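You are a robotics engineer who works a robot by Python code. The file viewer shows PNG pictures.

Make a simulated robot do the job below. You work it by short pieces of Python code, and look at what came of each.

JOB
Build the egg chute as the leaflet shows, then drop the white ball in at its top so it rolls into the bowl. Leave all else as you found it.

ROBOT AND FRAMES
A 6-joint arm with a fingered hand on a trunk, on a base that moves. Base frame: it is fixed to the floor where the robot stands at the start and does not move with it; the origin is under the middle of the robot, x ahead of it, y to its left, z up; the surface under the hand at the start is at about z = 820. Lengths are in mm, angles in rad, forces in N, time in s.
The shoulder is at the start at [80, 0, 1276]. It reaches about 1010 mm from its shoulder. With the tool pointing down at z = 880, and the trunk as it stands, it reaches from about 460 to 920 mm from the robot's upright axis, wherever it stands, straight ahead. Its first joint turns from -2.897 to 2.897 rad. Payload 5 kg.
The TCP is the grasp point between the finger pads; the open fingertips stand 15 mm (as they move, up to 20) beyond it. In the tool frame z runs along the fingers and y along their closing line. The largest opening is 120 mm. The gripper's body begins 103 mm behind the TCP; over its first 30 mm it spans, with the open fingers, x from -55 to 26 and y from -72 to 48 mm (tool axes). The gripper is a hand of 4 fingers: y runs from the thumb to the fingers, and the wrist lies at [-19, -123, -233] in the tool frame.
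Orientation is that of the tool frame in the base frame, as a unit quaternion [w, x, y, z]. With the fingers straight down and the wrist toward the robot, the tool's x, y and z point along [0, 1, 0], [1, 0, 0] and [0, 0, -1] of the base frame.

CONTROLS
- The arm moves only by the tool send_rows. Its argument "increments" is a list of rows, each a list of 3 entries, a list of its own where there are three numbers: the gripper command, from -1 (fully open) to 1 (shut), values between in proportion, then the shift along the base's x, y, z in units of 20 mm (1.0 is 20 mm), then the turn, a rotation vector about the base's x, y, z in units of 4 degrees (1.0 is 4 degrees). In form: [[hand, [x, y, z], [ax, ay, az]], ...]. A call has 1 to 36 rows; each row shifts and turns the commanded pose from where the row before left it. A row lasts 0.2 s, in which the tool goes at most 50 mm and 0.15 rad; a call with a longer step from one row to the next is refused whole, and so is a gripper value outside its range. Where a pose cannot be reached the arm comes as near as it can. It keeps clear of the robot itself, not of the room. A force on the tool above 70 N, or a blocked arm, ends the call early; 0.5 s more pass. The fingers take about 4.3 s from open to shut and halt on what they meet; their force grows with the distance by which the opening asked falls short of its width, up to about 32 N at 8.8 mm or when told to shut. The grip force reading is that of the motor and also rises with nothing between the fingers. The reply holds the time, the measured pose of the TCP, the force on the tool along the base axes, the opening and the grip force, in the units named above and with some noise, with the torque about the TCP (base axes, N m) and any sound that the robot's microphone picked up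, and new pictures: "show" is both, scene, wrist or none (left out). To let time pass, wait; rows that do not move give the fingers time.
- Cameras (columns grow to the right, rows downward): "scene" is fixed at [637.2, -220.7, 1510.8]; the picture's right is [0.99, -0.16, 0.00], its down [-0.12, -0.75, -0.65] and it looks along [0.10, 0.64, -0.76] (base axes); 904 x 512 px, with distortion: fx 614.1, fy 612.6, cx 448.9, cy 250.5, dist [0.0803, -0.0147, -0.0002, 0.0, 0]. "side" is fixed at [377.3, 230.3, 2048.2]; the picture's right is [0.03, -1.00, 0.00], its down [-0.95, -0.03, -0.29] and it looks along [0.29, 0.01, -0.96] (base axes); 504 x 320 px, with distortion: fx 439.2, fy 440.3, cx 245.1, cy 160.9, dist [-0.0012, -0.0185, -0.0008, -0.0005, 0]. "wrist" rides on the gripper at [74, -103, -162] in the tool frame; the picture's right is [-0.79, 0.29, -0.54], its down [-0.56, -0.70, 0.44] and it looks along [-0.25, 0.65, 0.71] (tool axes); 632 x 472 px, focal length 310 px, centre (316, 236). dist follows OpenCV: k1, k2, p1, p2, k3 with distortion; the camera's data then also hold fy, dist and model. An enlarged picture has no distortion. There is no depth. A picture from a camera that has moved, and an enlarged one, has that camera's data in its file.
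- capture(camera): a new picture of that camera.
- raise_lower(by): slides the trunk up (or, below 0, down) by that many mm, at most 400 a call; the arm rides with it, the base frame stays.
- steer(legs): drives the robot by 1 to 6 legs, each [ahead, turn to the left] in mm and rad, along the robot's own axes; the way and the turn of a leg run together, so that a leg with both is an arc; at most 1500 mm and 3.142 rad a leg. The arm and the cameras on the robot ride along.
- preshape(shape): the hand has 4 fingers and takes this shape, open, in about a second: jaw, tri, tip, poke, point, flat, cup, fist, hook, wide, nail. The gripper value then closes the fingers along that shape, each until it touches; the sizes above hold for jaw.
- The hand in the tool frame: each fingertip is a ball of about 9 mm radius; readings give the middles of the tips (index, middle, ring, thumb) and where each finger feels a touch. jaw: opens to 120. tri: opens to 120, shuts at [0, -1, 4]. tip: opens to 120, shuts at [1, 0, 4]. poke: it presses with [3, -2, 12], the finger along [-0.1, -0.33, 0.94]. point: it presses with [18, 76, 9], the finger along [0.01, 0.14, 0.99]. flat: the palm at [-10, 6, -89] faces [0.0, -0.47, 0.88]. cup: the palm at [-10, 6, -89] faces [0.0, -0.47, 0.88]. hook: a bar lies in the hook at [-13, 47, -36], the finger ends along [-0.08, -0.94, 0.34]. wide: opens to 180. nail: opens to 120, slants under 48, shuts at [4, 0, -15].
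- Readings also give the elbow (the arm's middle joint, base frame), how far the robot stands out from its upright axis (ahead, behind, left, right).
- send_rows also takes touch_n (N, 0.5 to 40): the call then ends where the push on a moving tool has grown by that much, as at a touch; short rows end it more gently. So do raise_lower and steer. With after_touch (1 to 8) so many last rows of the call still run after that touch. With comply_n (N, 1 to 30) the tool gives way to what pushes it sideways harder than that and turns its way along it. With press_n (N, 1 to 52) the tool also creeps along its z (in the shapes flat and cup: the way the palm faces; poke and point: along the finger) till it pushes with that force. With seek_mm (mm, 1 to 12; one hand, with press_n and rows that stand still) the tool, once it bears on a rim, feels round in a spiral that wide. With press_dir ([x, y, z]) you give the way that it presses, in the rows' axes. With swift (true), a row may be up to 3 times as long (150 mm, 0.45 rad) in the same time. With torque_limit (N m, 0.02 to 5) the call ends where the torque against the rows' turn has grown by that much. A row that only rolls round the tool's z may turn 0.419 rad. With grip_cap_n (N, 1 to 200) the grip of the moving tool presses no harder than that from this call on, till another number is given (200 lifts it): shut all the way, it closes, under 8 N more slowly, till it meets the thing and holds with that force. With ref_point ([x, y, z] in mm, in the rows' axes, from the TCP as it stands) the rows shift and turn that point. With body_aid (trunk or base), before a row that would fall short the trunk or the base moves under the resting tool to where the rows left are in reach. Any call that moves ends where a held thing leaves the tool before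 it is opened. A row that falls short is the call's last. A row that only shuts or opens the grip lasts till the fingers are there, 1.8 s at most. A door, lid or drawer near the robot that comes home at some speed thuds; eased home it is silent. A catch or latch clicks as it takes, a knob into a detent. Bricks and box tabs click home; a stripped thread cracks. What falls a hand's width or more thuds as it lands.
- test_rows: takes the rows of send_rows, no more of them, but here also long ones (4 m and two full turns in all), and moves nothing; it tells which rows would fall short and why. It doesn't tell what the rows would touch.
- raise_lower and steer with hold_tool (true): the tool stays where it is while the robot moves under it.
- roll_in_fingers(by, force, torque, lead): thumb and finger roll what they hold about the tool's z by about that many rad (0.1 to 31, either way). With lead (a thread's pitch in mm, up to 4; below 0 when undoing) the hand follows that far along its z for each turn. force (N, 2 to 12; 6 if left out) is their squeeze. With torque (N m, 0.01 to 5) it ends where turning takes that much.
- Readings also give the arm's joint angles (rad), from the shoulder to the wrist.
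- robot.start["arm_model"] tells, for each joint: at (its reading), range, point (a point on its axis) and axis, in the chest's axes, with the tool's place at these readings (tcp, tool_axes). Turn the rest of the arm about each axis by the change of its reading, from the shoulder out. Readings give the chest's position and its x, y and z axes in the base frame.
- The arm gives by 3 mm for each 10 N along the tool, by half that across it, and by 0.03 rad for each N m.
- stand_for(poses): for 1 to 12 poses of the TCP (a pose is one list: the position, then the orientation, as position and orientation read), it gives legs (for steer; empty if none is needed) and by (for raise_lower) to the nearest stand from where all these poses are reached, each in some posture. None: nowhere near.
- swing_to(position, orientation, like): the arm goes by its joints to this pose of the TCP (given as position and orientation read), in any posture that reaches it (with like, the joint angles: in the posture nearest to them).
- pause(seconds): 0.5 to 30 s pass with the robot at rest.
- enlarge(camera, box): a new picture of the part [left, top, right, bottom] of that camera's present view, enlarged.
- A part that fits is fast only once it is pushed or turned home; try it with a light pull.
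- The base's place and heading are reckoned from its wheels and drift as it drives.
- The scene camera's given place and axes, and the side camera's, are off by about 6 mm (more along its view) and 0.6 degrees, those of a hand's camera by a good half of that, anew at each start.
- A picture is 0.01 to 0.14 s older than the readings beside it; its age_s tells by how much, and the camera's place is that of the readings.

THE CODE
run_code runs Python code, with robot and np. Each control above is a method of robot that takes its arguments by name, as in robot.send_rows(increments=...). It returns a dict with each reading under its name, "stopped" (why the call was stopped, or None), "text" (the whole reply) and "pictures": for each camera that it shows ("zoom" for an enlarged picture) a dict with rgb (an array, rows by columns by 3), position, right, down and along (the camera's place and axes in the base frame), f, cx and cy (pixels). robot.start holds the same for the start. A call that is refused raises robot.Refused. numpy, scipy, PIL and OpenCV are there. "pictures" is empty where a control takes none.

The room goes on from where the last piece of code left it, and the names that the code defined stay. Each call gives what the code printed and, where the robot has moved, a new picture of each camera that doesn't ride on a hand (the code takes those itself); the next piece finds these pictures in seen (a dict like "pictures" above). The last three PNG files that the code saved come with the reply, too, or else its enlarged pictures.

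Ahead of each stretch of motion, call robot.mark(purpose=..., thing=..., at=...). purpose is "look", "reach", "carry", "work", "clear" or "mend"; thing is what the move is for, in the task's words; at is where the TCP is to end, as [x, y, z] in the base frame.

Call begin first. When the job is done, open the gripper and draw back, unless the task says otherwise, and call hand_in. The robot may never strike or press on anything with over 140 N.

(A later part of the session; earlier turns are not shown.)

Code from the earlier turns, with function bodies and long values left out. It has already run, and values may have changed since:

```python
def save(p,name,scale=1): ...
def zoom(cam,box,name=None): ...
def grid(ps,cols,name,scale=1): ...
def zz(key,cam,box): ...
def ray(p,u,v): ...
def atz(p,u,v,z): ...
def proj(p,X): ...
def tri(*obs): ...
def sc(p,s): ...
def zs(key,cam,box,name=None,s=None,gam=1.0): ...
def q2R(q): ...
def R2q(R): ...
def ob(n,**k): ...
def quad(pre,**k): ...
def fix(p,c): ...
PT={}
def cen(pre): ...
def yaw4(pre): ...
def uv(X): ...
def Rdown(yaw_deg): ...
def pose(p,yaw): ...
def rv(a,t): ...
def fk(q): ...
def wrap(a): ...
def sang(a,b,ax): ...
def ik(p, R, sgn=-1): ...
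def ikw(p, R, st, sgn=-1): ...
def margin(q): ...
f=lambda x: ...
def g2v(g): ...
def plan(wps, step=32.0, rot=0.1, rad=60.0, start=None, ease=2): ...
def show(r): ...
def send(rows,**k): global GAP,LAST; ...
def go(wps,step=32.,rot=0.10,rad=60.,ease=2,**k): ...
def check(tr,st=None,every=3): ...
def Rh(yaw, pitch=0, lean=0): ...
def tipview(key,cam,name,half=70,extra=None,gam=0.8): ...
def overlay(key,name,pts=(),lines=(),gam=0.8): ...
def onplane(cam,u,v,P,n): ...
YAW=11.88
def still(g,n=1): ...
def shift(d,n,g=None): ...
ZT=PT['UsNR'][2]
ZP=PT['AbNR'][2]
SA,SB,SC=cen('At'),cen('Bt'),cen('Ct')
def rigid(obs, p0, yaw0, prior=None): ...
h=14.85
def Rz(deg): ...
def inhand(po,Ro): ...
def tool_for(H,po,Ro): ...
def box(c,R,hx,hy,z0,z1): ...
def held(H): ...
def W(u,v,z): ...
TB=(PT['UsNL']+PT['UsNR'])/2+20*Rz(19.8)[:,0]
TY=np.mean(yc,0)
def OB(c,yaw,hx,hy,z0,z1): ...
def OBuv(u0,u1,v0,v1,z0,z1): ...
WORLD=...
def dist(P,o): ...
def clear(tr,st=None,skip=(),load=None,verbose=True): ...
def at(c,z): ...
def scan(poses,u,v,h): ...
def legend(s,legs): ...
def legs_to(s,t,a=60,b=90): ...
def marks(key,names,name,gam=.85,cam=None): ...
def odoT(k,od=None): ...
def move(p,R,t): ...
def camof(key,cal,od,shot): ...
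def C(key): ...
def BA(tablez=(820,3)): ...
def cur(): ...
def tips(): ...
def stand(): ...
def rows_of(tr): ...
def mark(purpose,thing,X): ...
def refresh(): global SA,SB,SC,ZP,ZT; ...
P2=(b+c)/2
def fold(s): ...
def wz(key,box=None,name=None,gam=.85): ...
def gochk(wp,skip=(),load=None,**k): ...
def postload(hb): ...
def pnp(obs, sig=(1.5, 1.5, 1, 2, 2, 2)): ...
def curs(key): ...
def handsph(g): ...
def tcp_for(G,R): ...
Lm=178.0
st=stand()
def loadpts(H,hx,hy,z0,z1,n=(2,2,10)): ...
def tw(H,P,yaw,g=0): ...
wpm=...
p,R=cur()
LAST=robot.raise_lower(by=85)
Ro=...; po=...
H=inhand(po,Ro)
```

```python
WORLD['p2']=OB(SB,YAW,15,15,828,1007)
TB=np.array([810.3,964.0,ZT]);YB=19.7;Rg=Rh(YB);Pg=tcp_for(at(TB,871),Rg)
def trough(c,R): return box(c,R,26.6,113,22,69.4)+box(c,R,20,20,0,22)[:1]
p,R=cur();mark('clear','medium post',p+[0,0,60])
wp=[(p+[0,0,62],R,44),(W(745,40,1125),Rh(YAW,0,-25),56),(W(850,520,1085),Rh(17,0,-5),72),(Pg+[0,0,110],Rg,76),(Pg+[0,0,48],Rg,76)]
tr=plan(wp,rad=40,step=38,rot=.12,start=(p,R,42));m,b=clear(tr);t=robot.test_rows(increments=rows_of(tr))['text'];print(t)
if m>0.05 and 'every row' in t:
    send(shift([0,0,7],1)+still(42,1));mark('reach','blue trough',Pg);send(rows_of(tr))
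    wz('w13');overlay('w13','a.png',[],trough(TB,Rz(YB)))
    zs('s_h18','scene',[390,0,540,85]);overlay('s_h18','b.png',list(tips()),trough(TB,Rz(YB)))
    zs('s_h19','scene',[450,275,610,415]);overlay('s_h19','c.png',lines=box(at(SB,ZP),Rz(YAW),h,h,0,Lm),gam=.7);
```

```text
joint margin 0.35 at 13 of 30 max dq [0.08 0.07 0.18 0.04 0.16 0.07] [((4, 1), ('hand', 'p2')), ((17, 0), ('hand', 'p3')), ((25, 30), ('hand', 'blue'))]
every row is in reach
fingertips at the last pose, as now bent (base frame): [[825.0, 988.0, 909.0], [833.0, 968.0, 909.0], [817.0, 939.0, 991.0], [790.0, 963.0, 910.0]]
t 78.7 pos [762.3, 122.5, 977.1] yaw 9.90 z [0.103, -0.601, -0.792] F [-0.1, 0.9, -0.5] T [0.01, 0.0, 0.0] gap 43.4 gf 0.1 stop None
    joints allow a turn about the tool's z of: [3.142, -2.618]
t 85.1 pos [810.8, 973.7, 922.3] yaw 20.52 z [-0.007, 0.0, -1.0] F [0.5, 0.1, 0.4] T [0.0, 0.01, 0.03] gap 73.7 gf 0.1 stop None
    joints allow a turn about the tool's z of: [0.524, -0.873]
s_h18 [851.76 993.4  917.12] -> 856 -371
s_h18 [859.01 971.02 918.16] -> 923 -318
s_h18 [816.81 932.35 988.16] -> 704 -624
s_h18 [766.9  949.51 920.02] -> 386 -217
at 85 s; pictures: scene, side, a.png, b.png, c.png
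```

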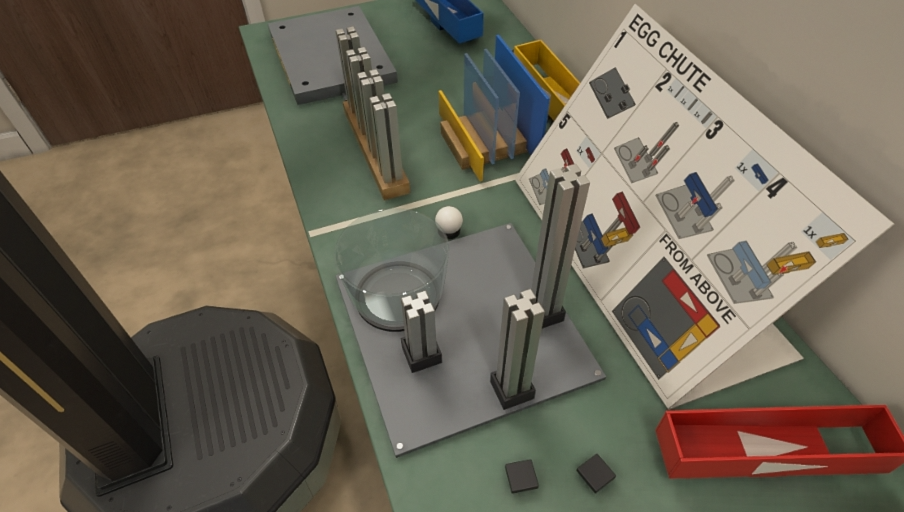

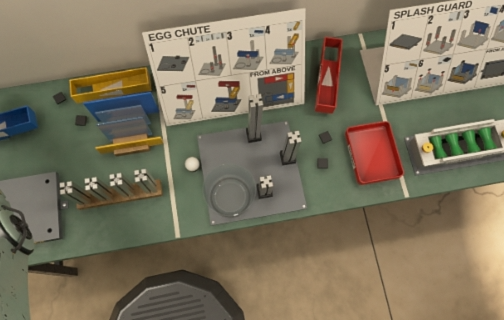

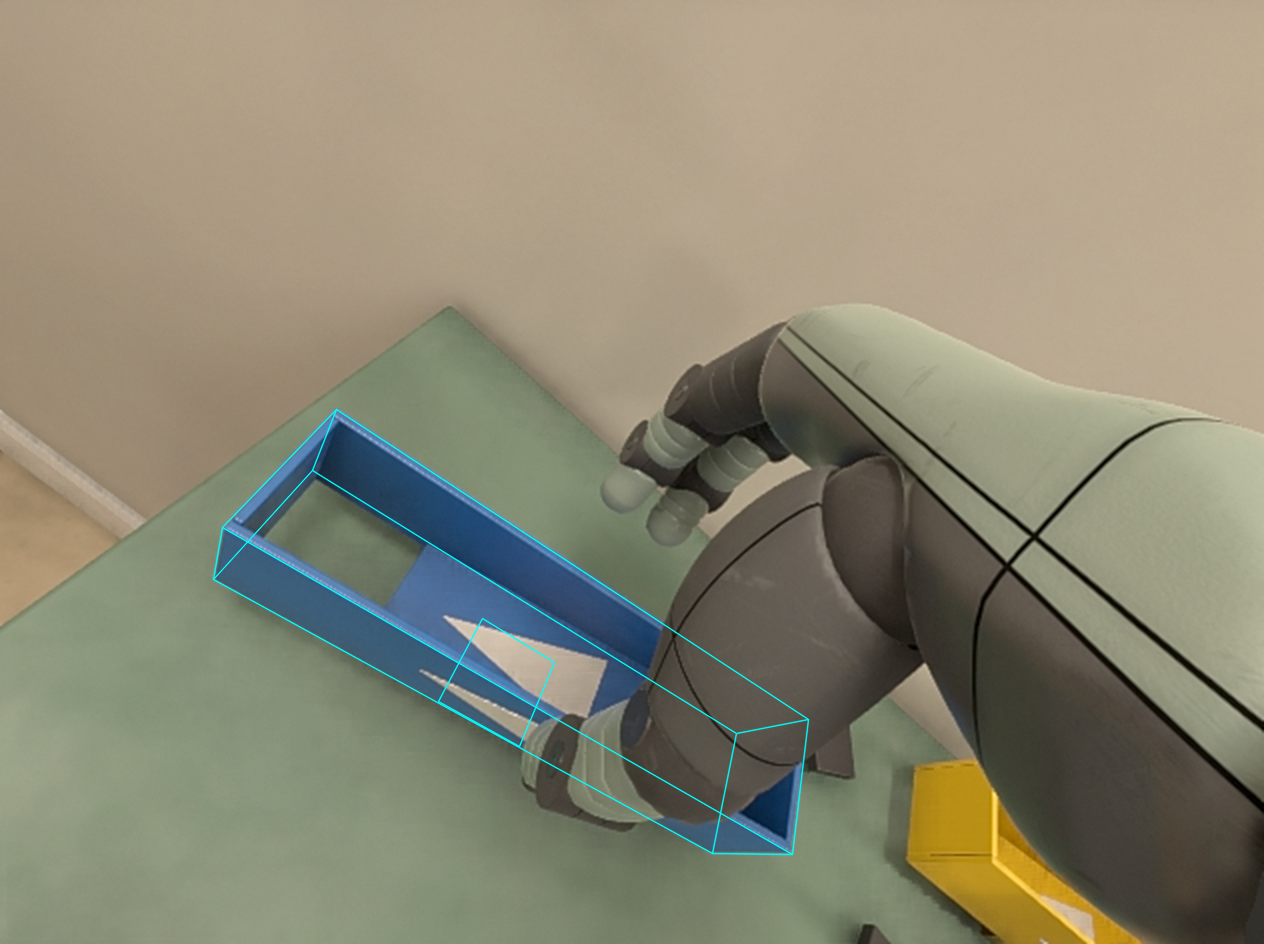

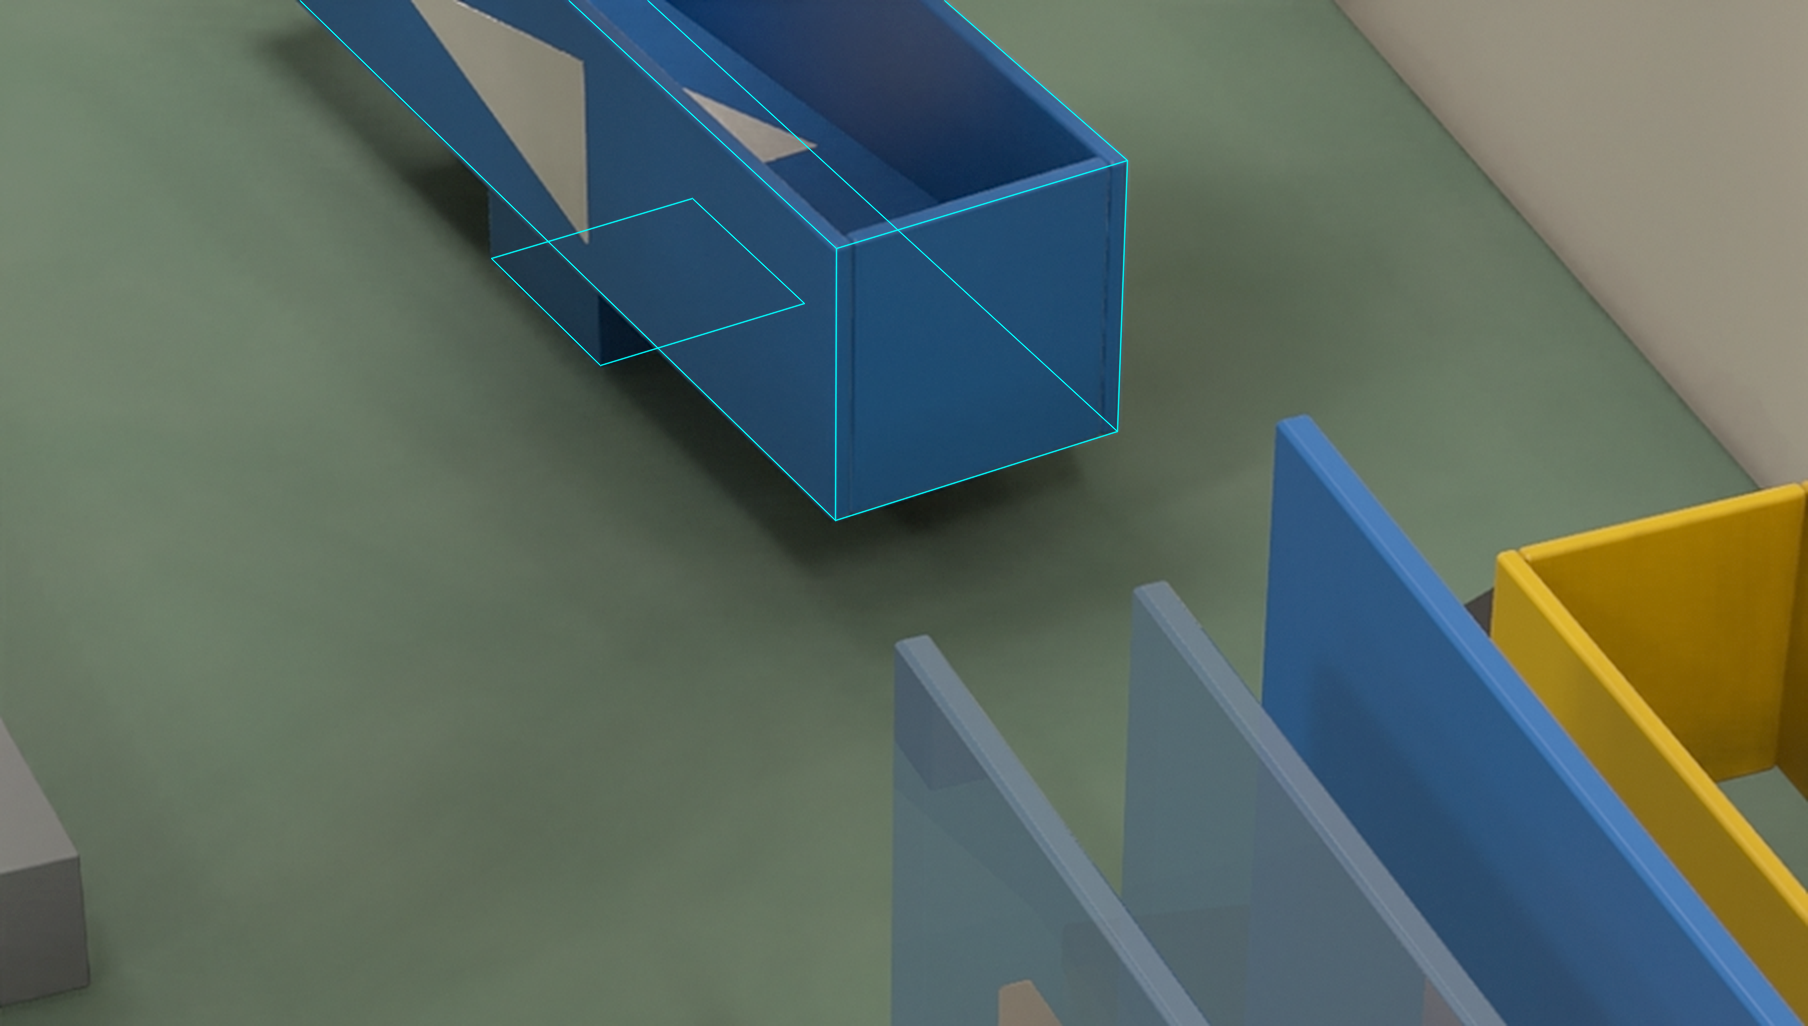

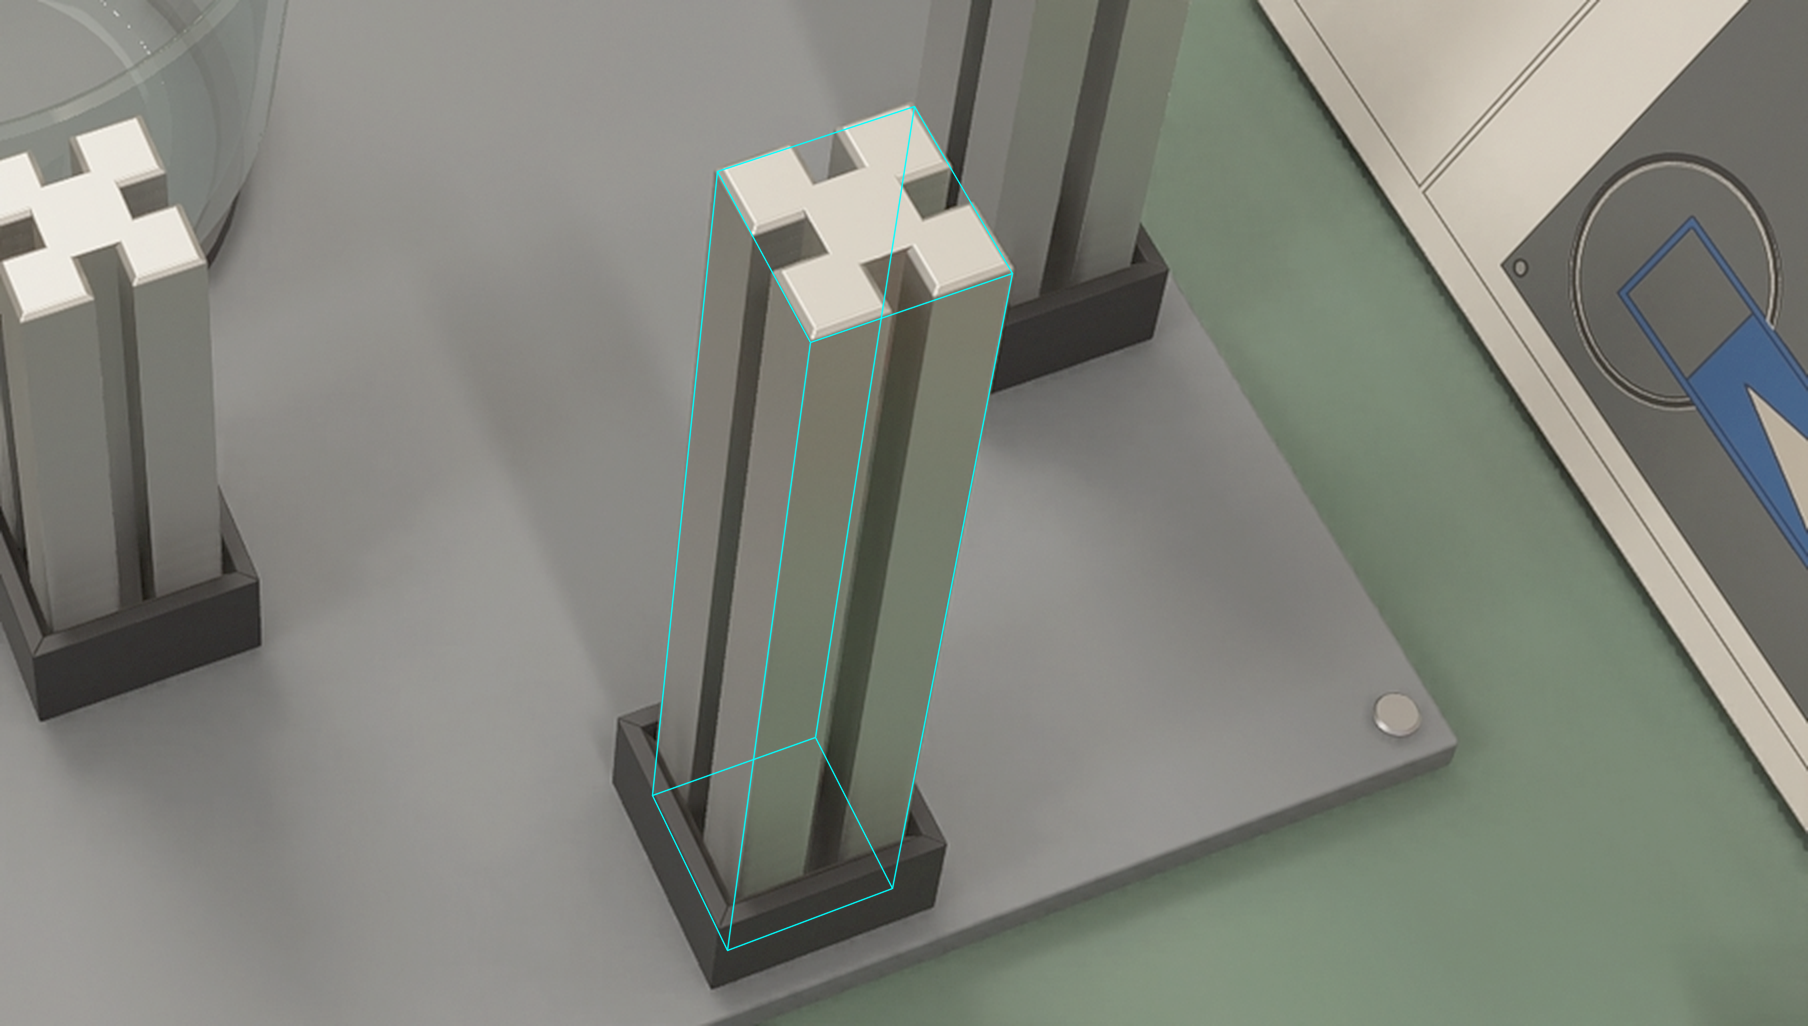

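```python
gochk([(Pg,Rg,66)],skip=['blue'],step=12,ease=1)
p,R=cur();print(R.T@(p-Pg))
send(shift((Pg-p)*0.5,1,60)+still(0,2))
H=inhand(TB,Rz(YB));print(H,LAST['fingertips'])
wz('w14');overlay('w14','a.png',[],trough(TB,Rz(YB)))
zs('s_h20','scene',[390,0,540,85]);overlay('s_h20','b.png',list(tips()),trough(TB,Rz(YB)));
```

```text
joint margin 0.36 at 5 of 5 max dq [0.   0.02 0.07 0.02 0.05 0.03] [((40, 5), ('hand', 'table'))]
t 86.5 pos [810.7, 969.8, 873.9] yaw 20.04 z [-0.004, 0.012, -1.0] F [-0.9, 0.4, -0.4] T [0.02, 0.01, 0.04] gap 65.2 gf 0.0 stop None
    joints allow a turn about the tool's z of: [0.349, -0.524]
[-1.5   0.23  0.68]
t 88.5 pos [807.9, 970.7, 872.9] yaw 20.04 z [-0.004, 0.012, -1.0] F [-0.1, -0.6, 0.1] T [0.01, 0.05, -0.02] gap 44.2 gf 32.0 stop None
    mean force: [-0.05, 0.22, 0.22]
    touch: [[11.0, 27.4, 5.4], [-12.6, 26.2, 4.6], -, [-0.2, -26.4, 3.0]]
    joints allow a turn about the tool's z of: [0.349, -0.698]
(array([-0.39,  1.55, 52.58]), array([[ 0.  ,  1.  ,  0.01],
       [ 1.  , -0.  ,  0.  ],
       [ 0.  ,  0.01, -1.  ]])) [[11.0, 33.5, 5.3], [-11.7, 32.9, 4.2], [-33.6, -6.4, -73.9], [-0.2, -34.1, 2.5]]
s_h20 [836.73 984.88 867.77] -> 776 -54
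s_h20 [843.8  963.29 868.58] -> 839 1
s_h20 [814.43 928.49 946.36] -> 695 -343
s_h20 [776.84 951.57 870.37] -> 456 61
at 88 s; pictures: scene, side, a.png, b.png
```

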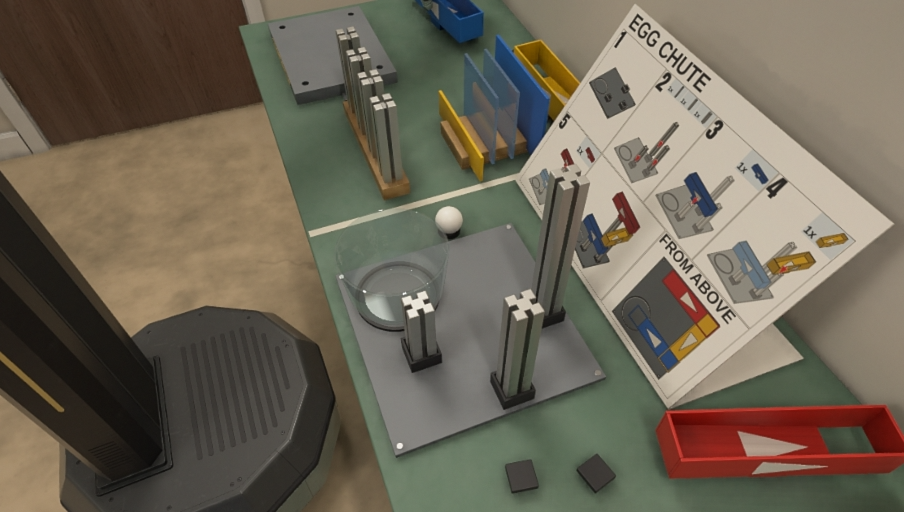

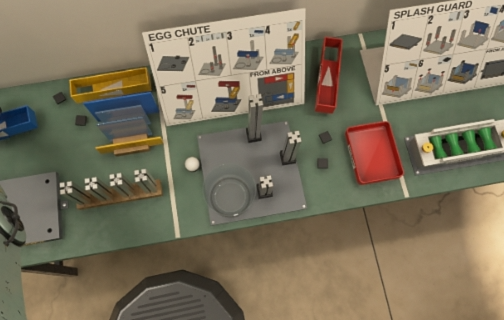

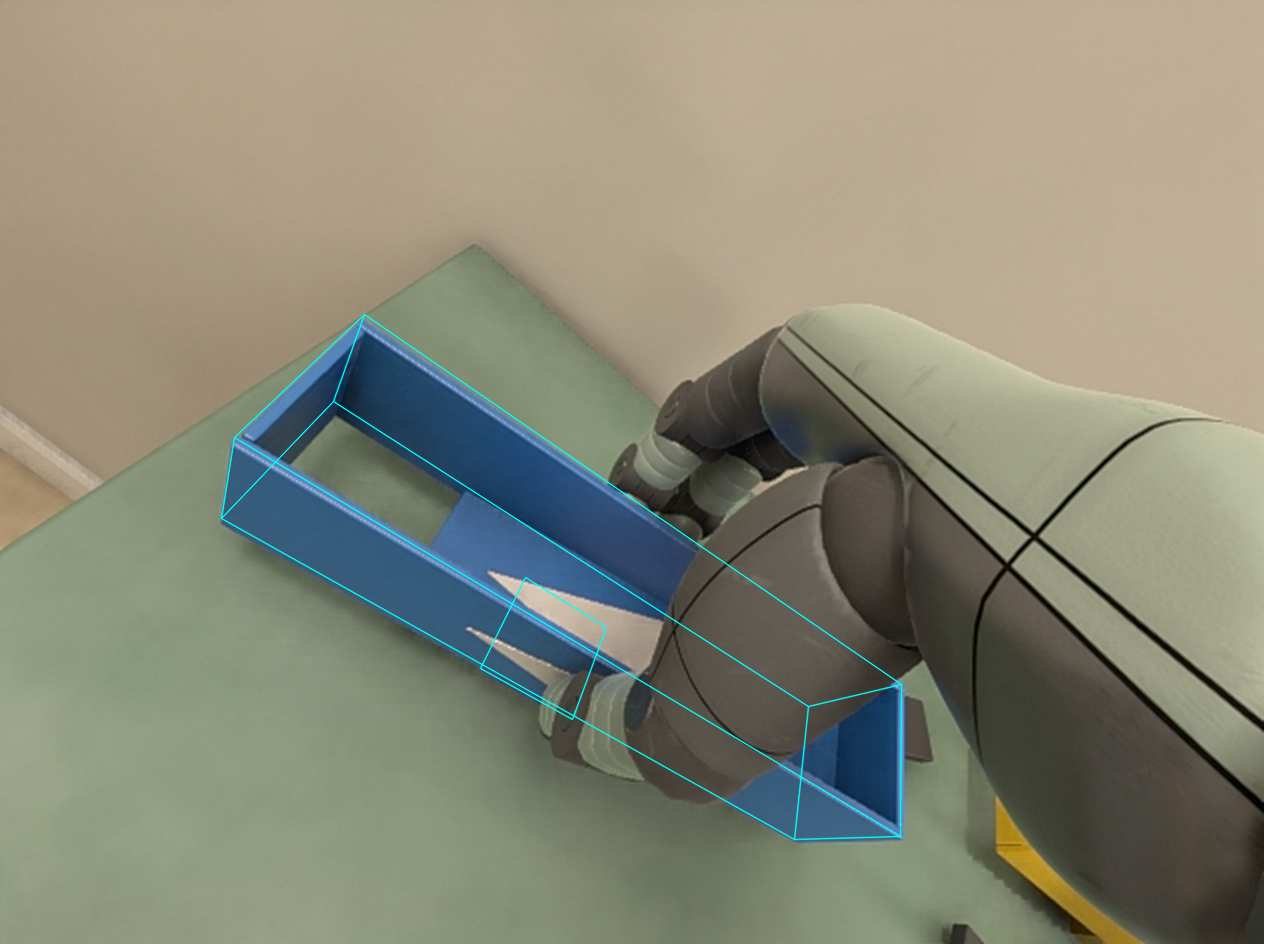

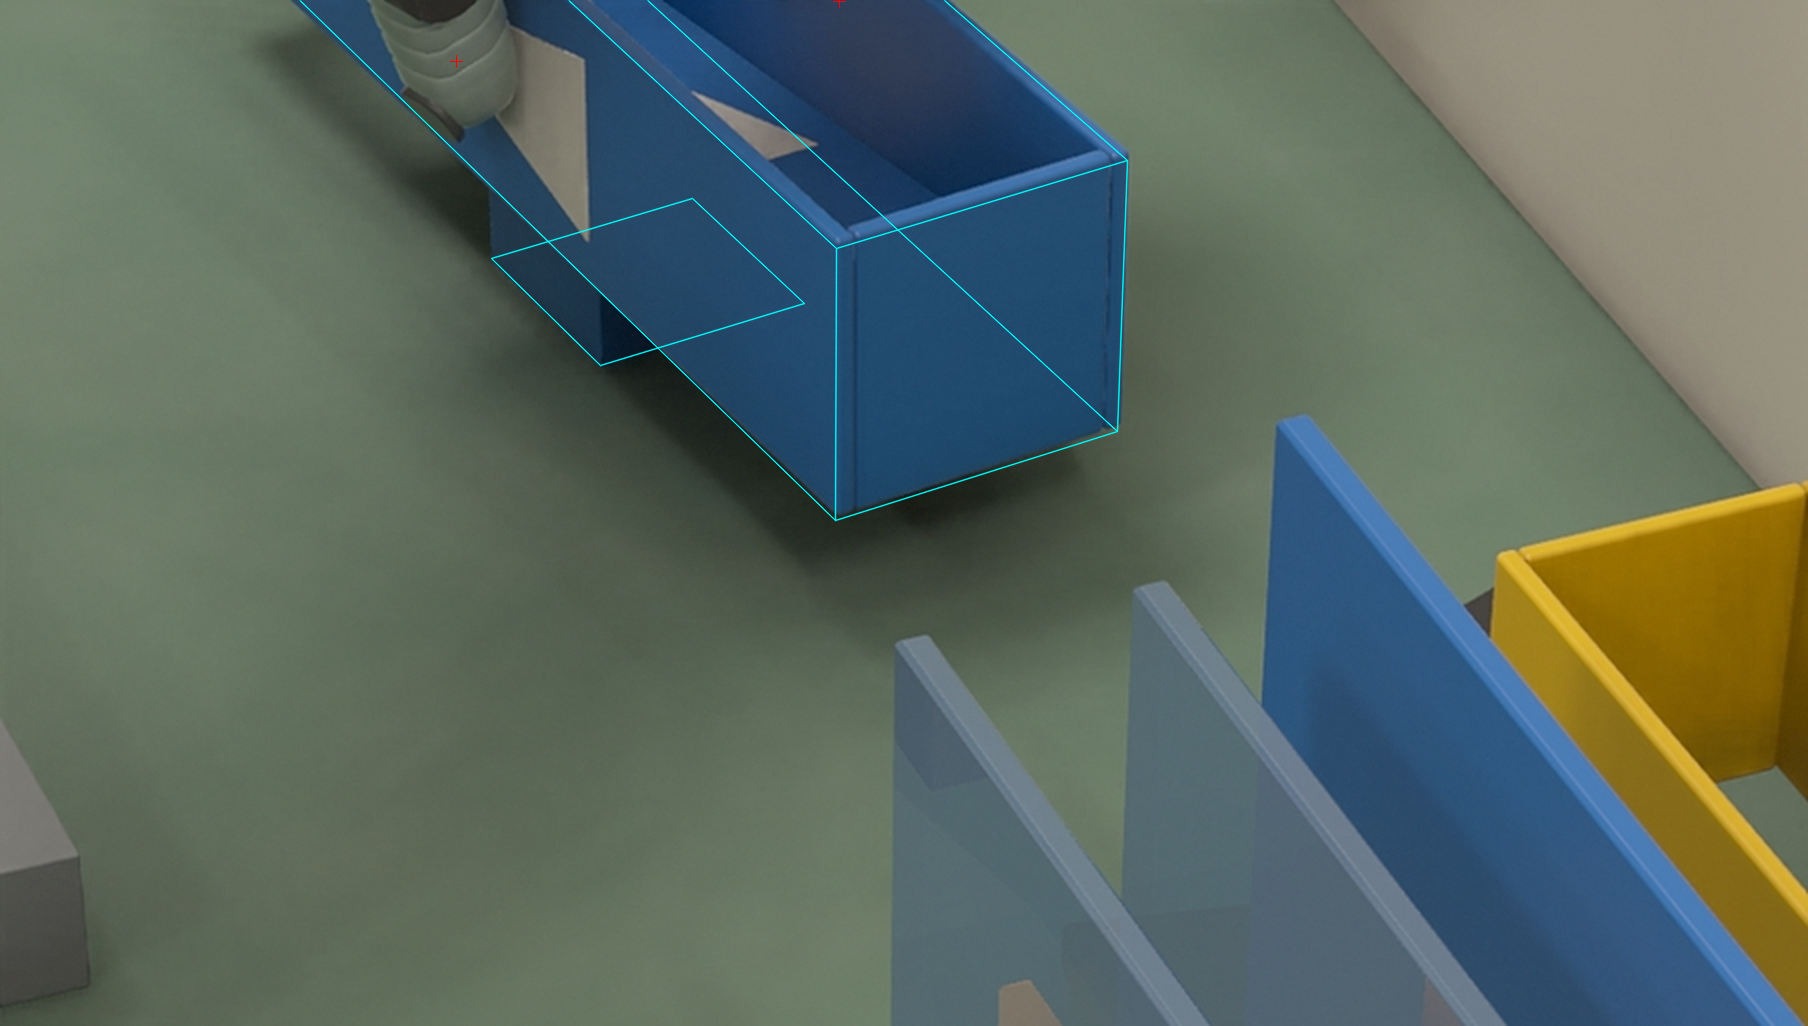

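```python
_hs=handsph;MING=45
def handsph(g): return _hs(max(g,MING))
def trload(H): return np.vstack([loadpts(H,26.6,113,22,69.4,(3,16,3)),loadpts(H,20,20,0,22,(3,3,2))])
TA=at(SA,ZP+110);TBt=at(SB,ZP+179);TC=at(SC,ZP+248.3)
mark('carry','blue trough',tool_for(H,TA-[0,0,20],Rz(YAW))[0])
gochk([tw(H,TB+[0,0,130],YB),tw(H,W(900,640,1015),17),tw(H,W(740,280,1020),YAW),tw(H,at(SA,1005),YAW),tw(H,TA+[0,0,12],YAW)],skip=['blue','table'],load=trload(H),rad=50,step=34)
zs('s_h21','scene',[330,240,530,400]);overlay('s_h21','a.png',lines=trough(*held(H)),gam=.7)
wz('w15');overlay('w15','b.png',[PT[n] for n in('ball','scNL','scFL','scNR','CtNL','CbNL','AtNL','AtNR')],trough(*held(H)),gam=.7)
zs('d_h21','side',[200,130,330,230]);overlay('d_h21','c.png',lines=trough(*held(H)),gam=.7)
print(held(H)[0]-TA)
```

```text
joint margin 0.26 at 27 of 31 max dq [0.1  0.06 0.15 0.05 0.12 0.07] [((12, 31), ('load', 'p1')), ((25, 31), ('load', 'bowl')), ((35, 19), ('load', 'rack')), ((41, 27), ('load', 'p2'))]
t 95.9 pos [660.9, 186.1, 1004.0] yaw 12.34 z [-0.002, 0.001, -1.0] F [0.2, -0.5, -0.8] T [-0.02, -0.02, -0.01] gap 43.7 gf 32.6 stop None
    touch: [[11.7, 27.5, 5.5], [-12.6, 27.5, 4.9], -, [1.0, -26.7, 3.1]]
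    joints allow a turn about the tool's z of: [2.443, -0.873]
w15 [727.71 388.46 843.93] -> 254 342
w15 [565.73 320.84 829.32] -> 29 659
w15 [815.03 373.08 829.37] -> 384 316
w15 [618.98  66.74 829.49] -> 563 911
w15 [802.24 230.41 848.8 ] -> 542 463
w15 [802.36 229.89 827.72] -> 529 477
w15 [635.34 195.35 848.7 ] -> 404 710
w15 [643.34 156.54 848.74] -> 475 748
[-0.85 -0.29 13.56]
at 96 s; pictures: scene, side, a.png, b.png, c.png
```

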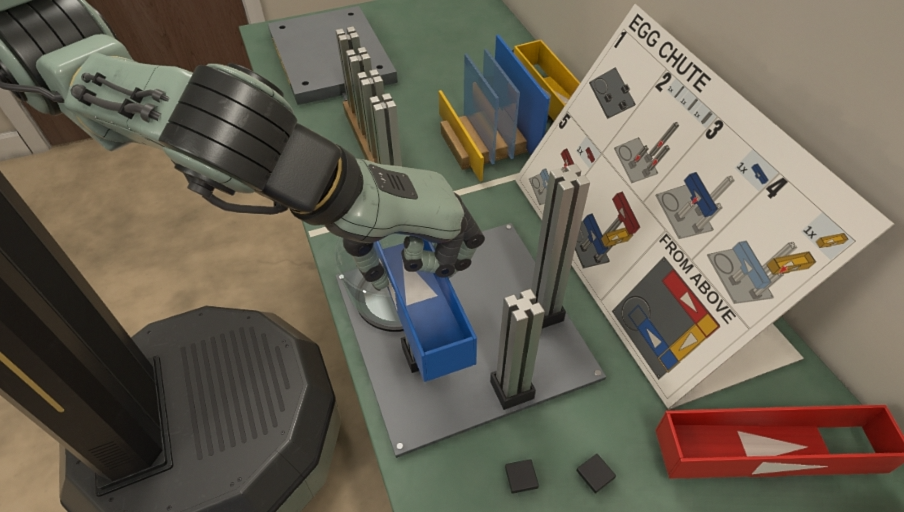

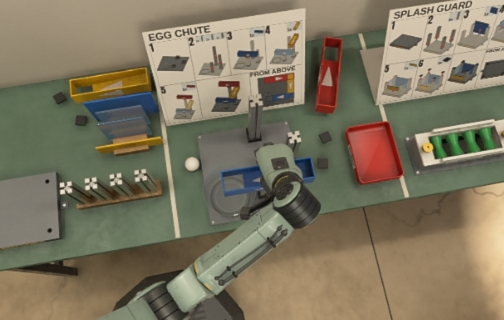

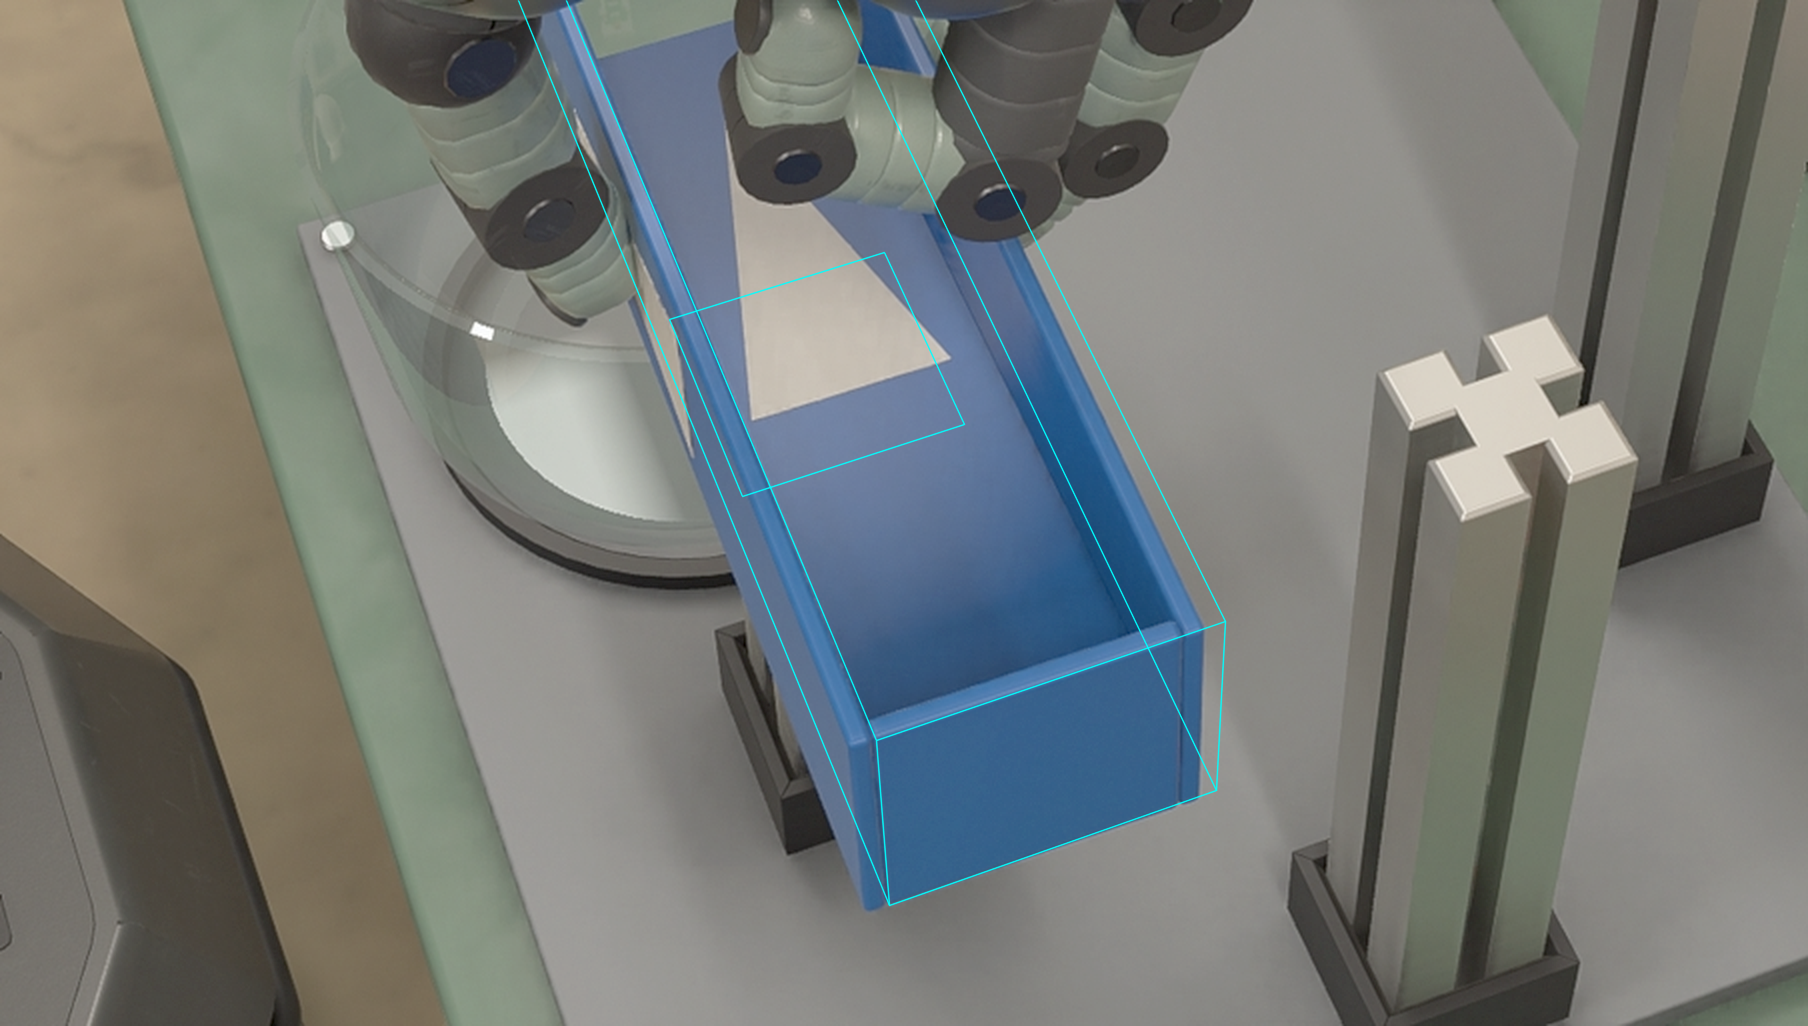

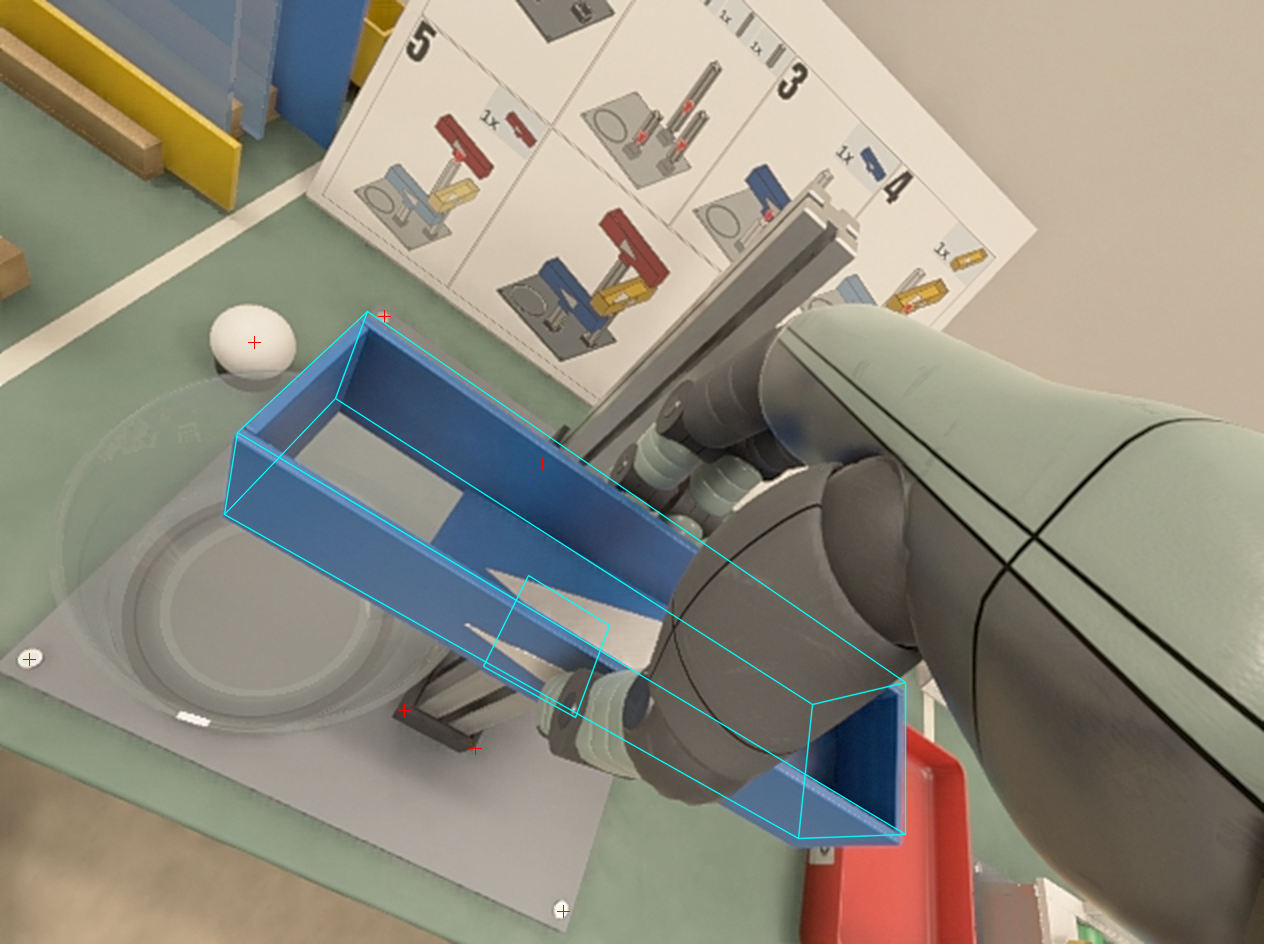

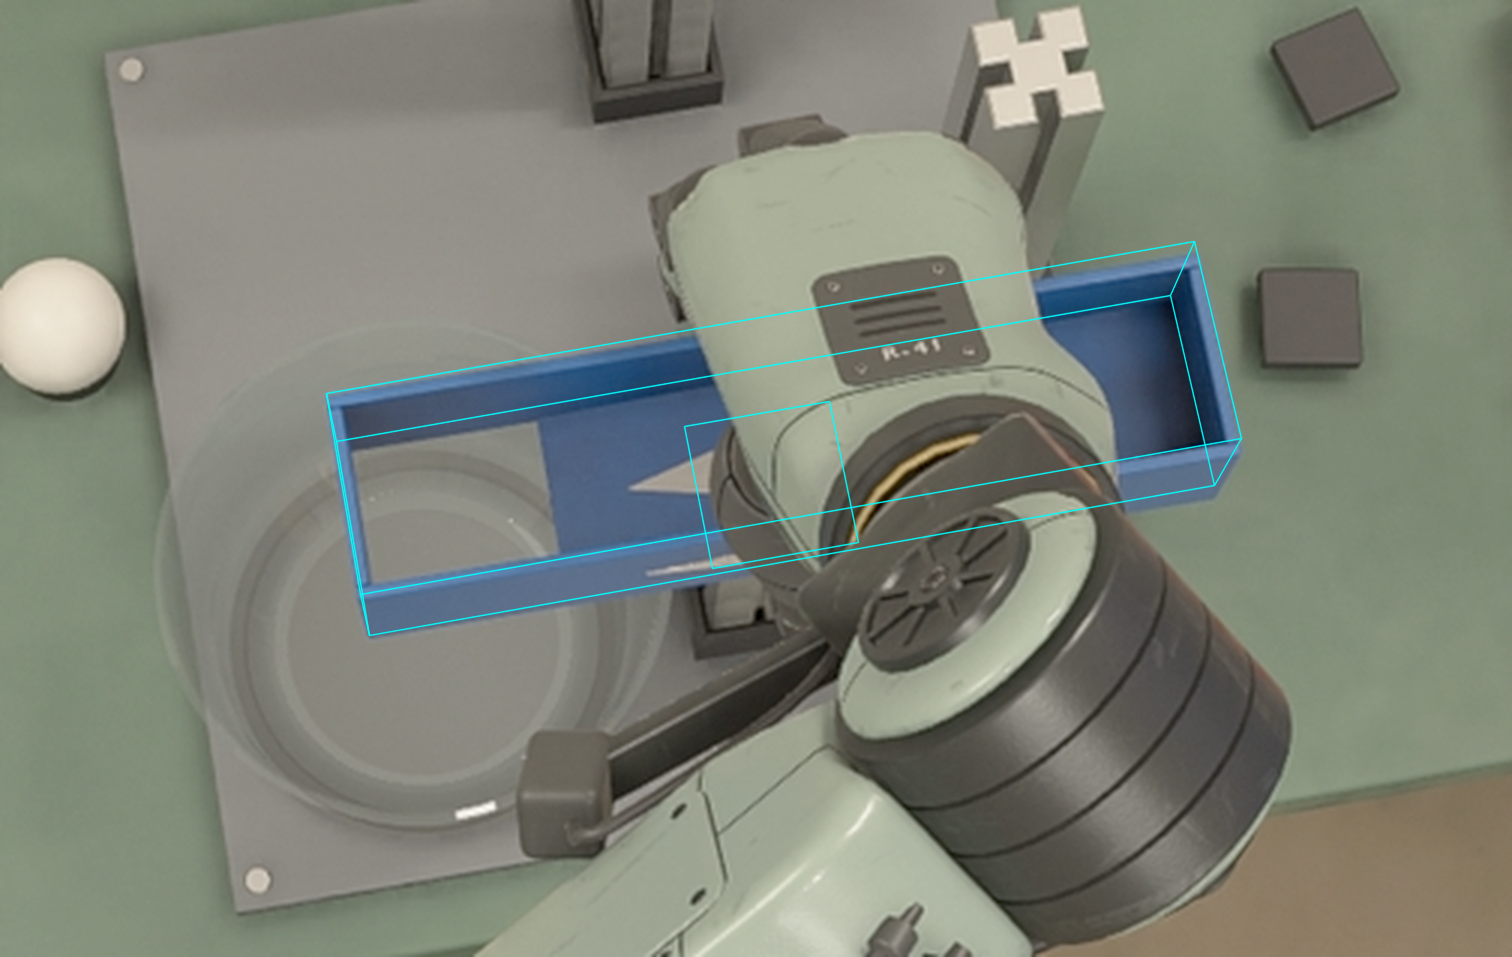

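```python
a_,b_,zt_,zb_=26.6,113,69.4,22
TP=dict(tNR=(-a_,-b_,zt_),tFR=(a_,-b_,zt_),tNL=(-a_,b_,zt_),tFL=(a_,b_,zt_),bNR=(-a_,-b_,zb_),bFR=(a_,-b_,zb_),bNL=(-a_,b_,zb_),bFL=(a_,b_,zb_))
def tobs(**k): return [(key,TP[n],px) for key,d in k.items() for n,px in d.items()]
pnp([('w15','ball',(253,342)),('w15','scNL',(30,658)),('w15','scNR',(561.5,909.5))])
po,Ro=rigid(tobs(s_h21=dict(tNR=(849,742),tFR=(1204,628),bNR=(865,912),bFR=(1198,798)),d_h21=dict(tFL=(326,394),tNL=(360,594),tFR=(1198,257),tNR=(1243,453),bNR=(1216,497),bNL=(369,635)),
  w15=dict(tNL=(236,434),tFL=(365,314),bNL=(223,515),tNR=(900,845))),TA,YAW)
overlay('s_h21','a.png',lines=trough(po,Ro));overlay('d_h21','c.png',lines=trough(po,Ro));
```

```text
shot w15 [-0.23 -0.39  0.42 -0.16 -0.02 -0.19] res [ 0.9 -0.3 -0.7  0.3  0.4 -0.1]
res px [ 0.6  1.4 -2.3  0.5  1.3 -1.1 -0.9  1.6  1.  -0.4 -2.4  1.3  0.7 -3.1 -1.6 -0.8  0.3  0.3 -0.2 -0.2 -2.4 -0.4  1.   0.4  0.5 -0.6  2.1 -0.9]
pos [656.77 178.89 950.57] d [-2.08 -1.04 12.7 ] rot mrad [-20.32  -7.51 -15.44] sd [0.3  0.22 0.44 3.46 4.4  1.59]
at 96 s; pictures: a.png, c.png
```

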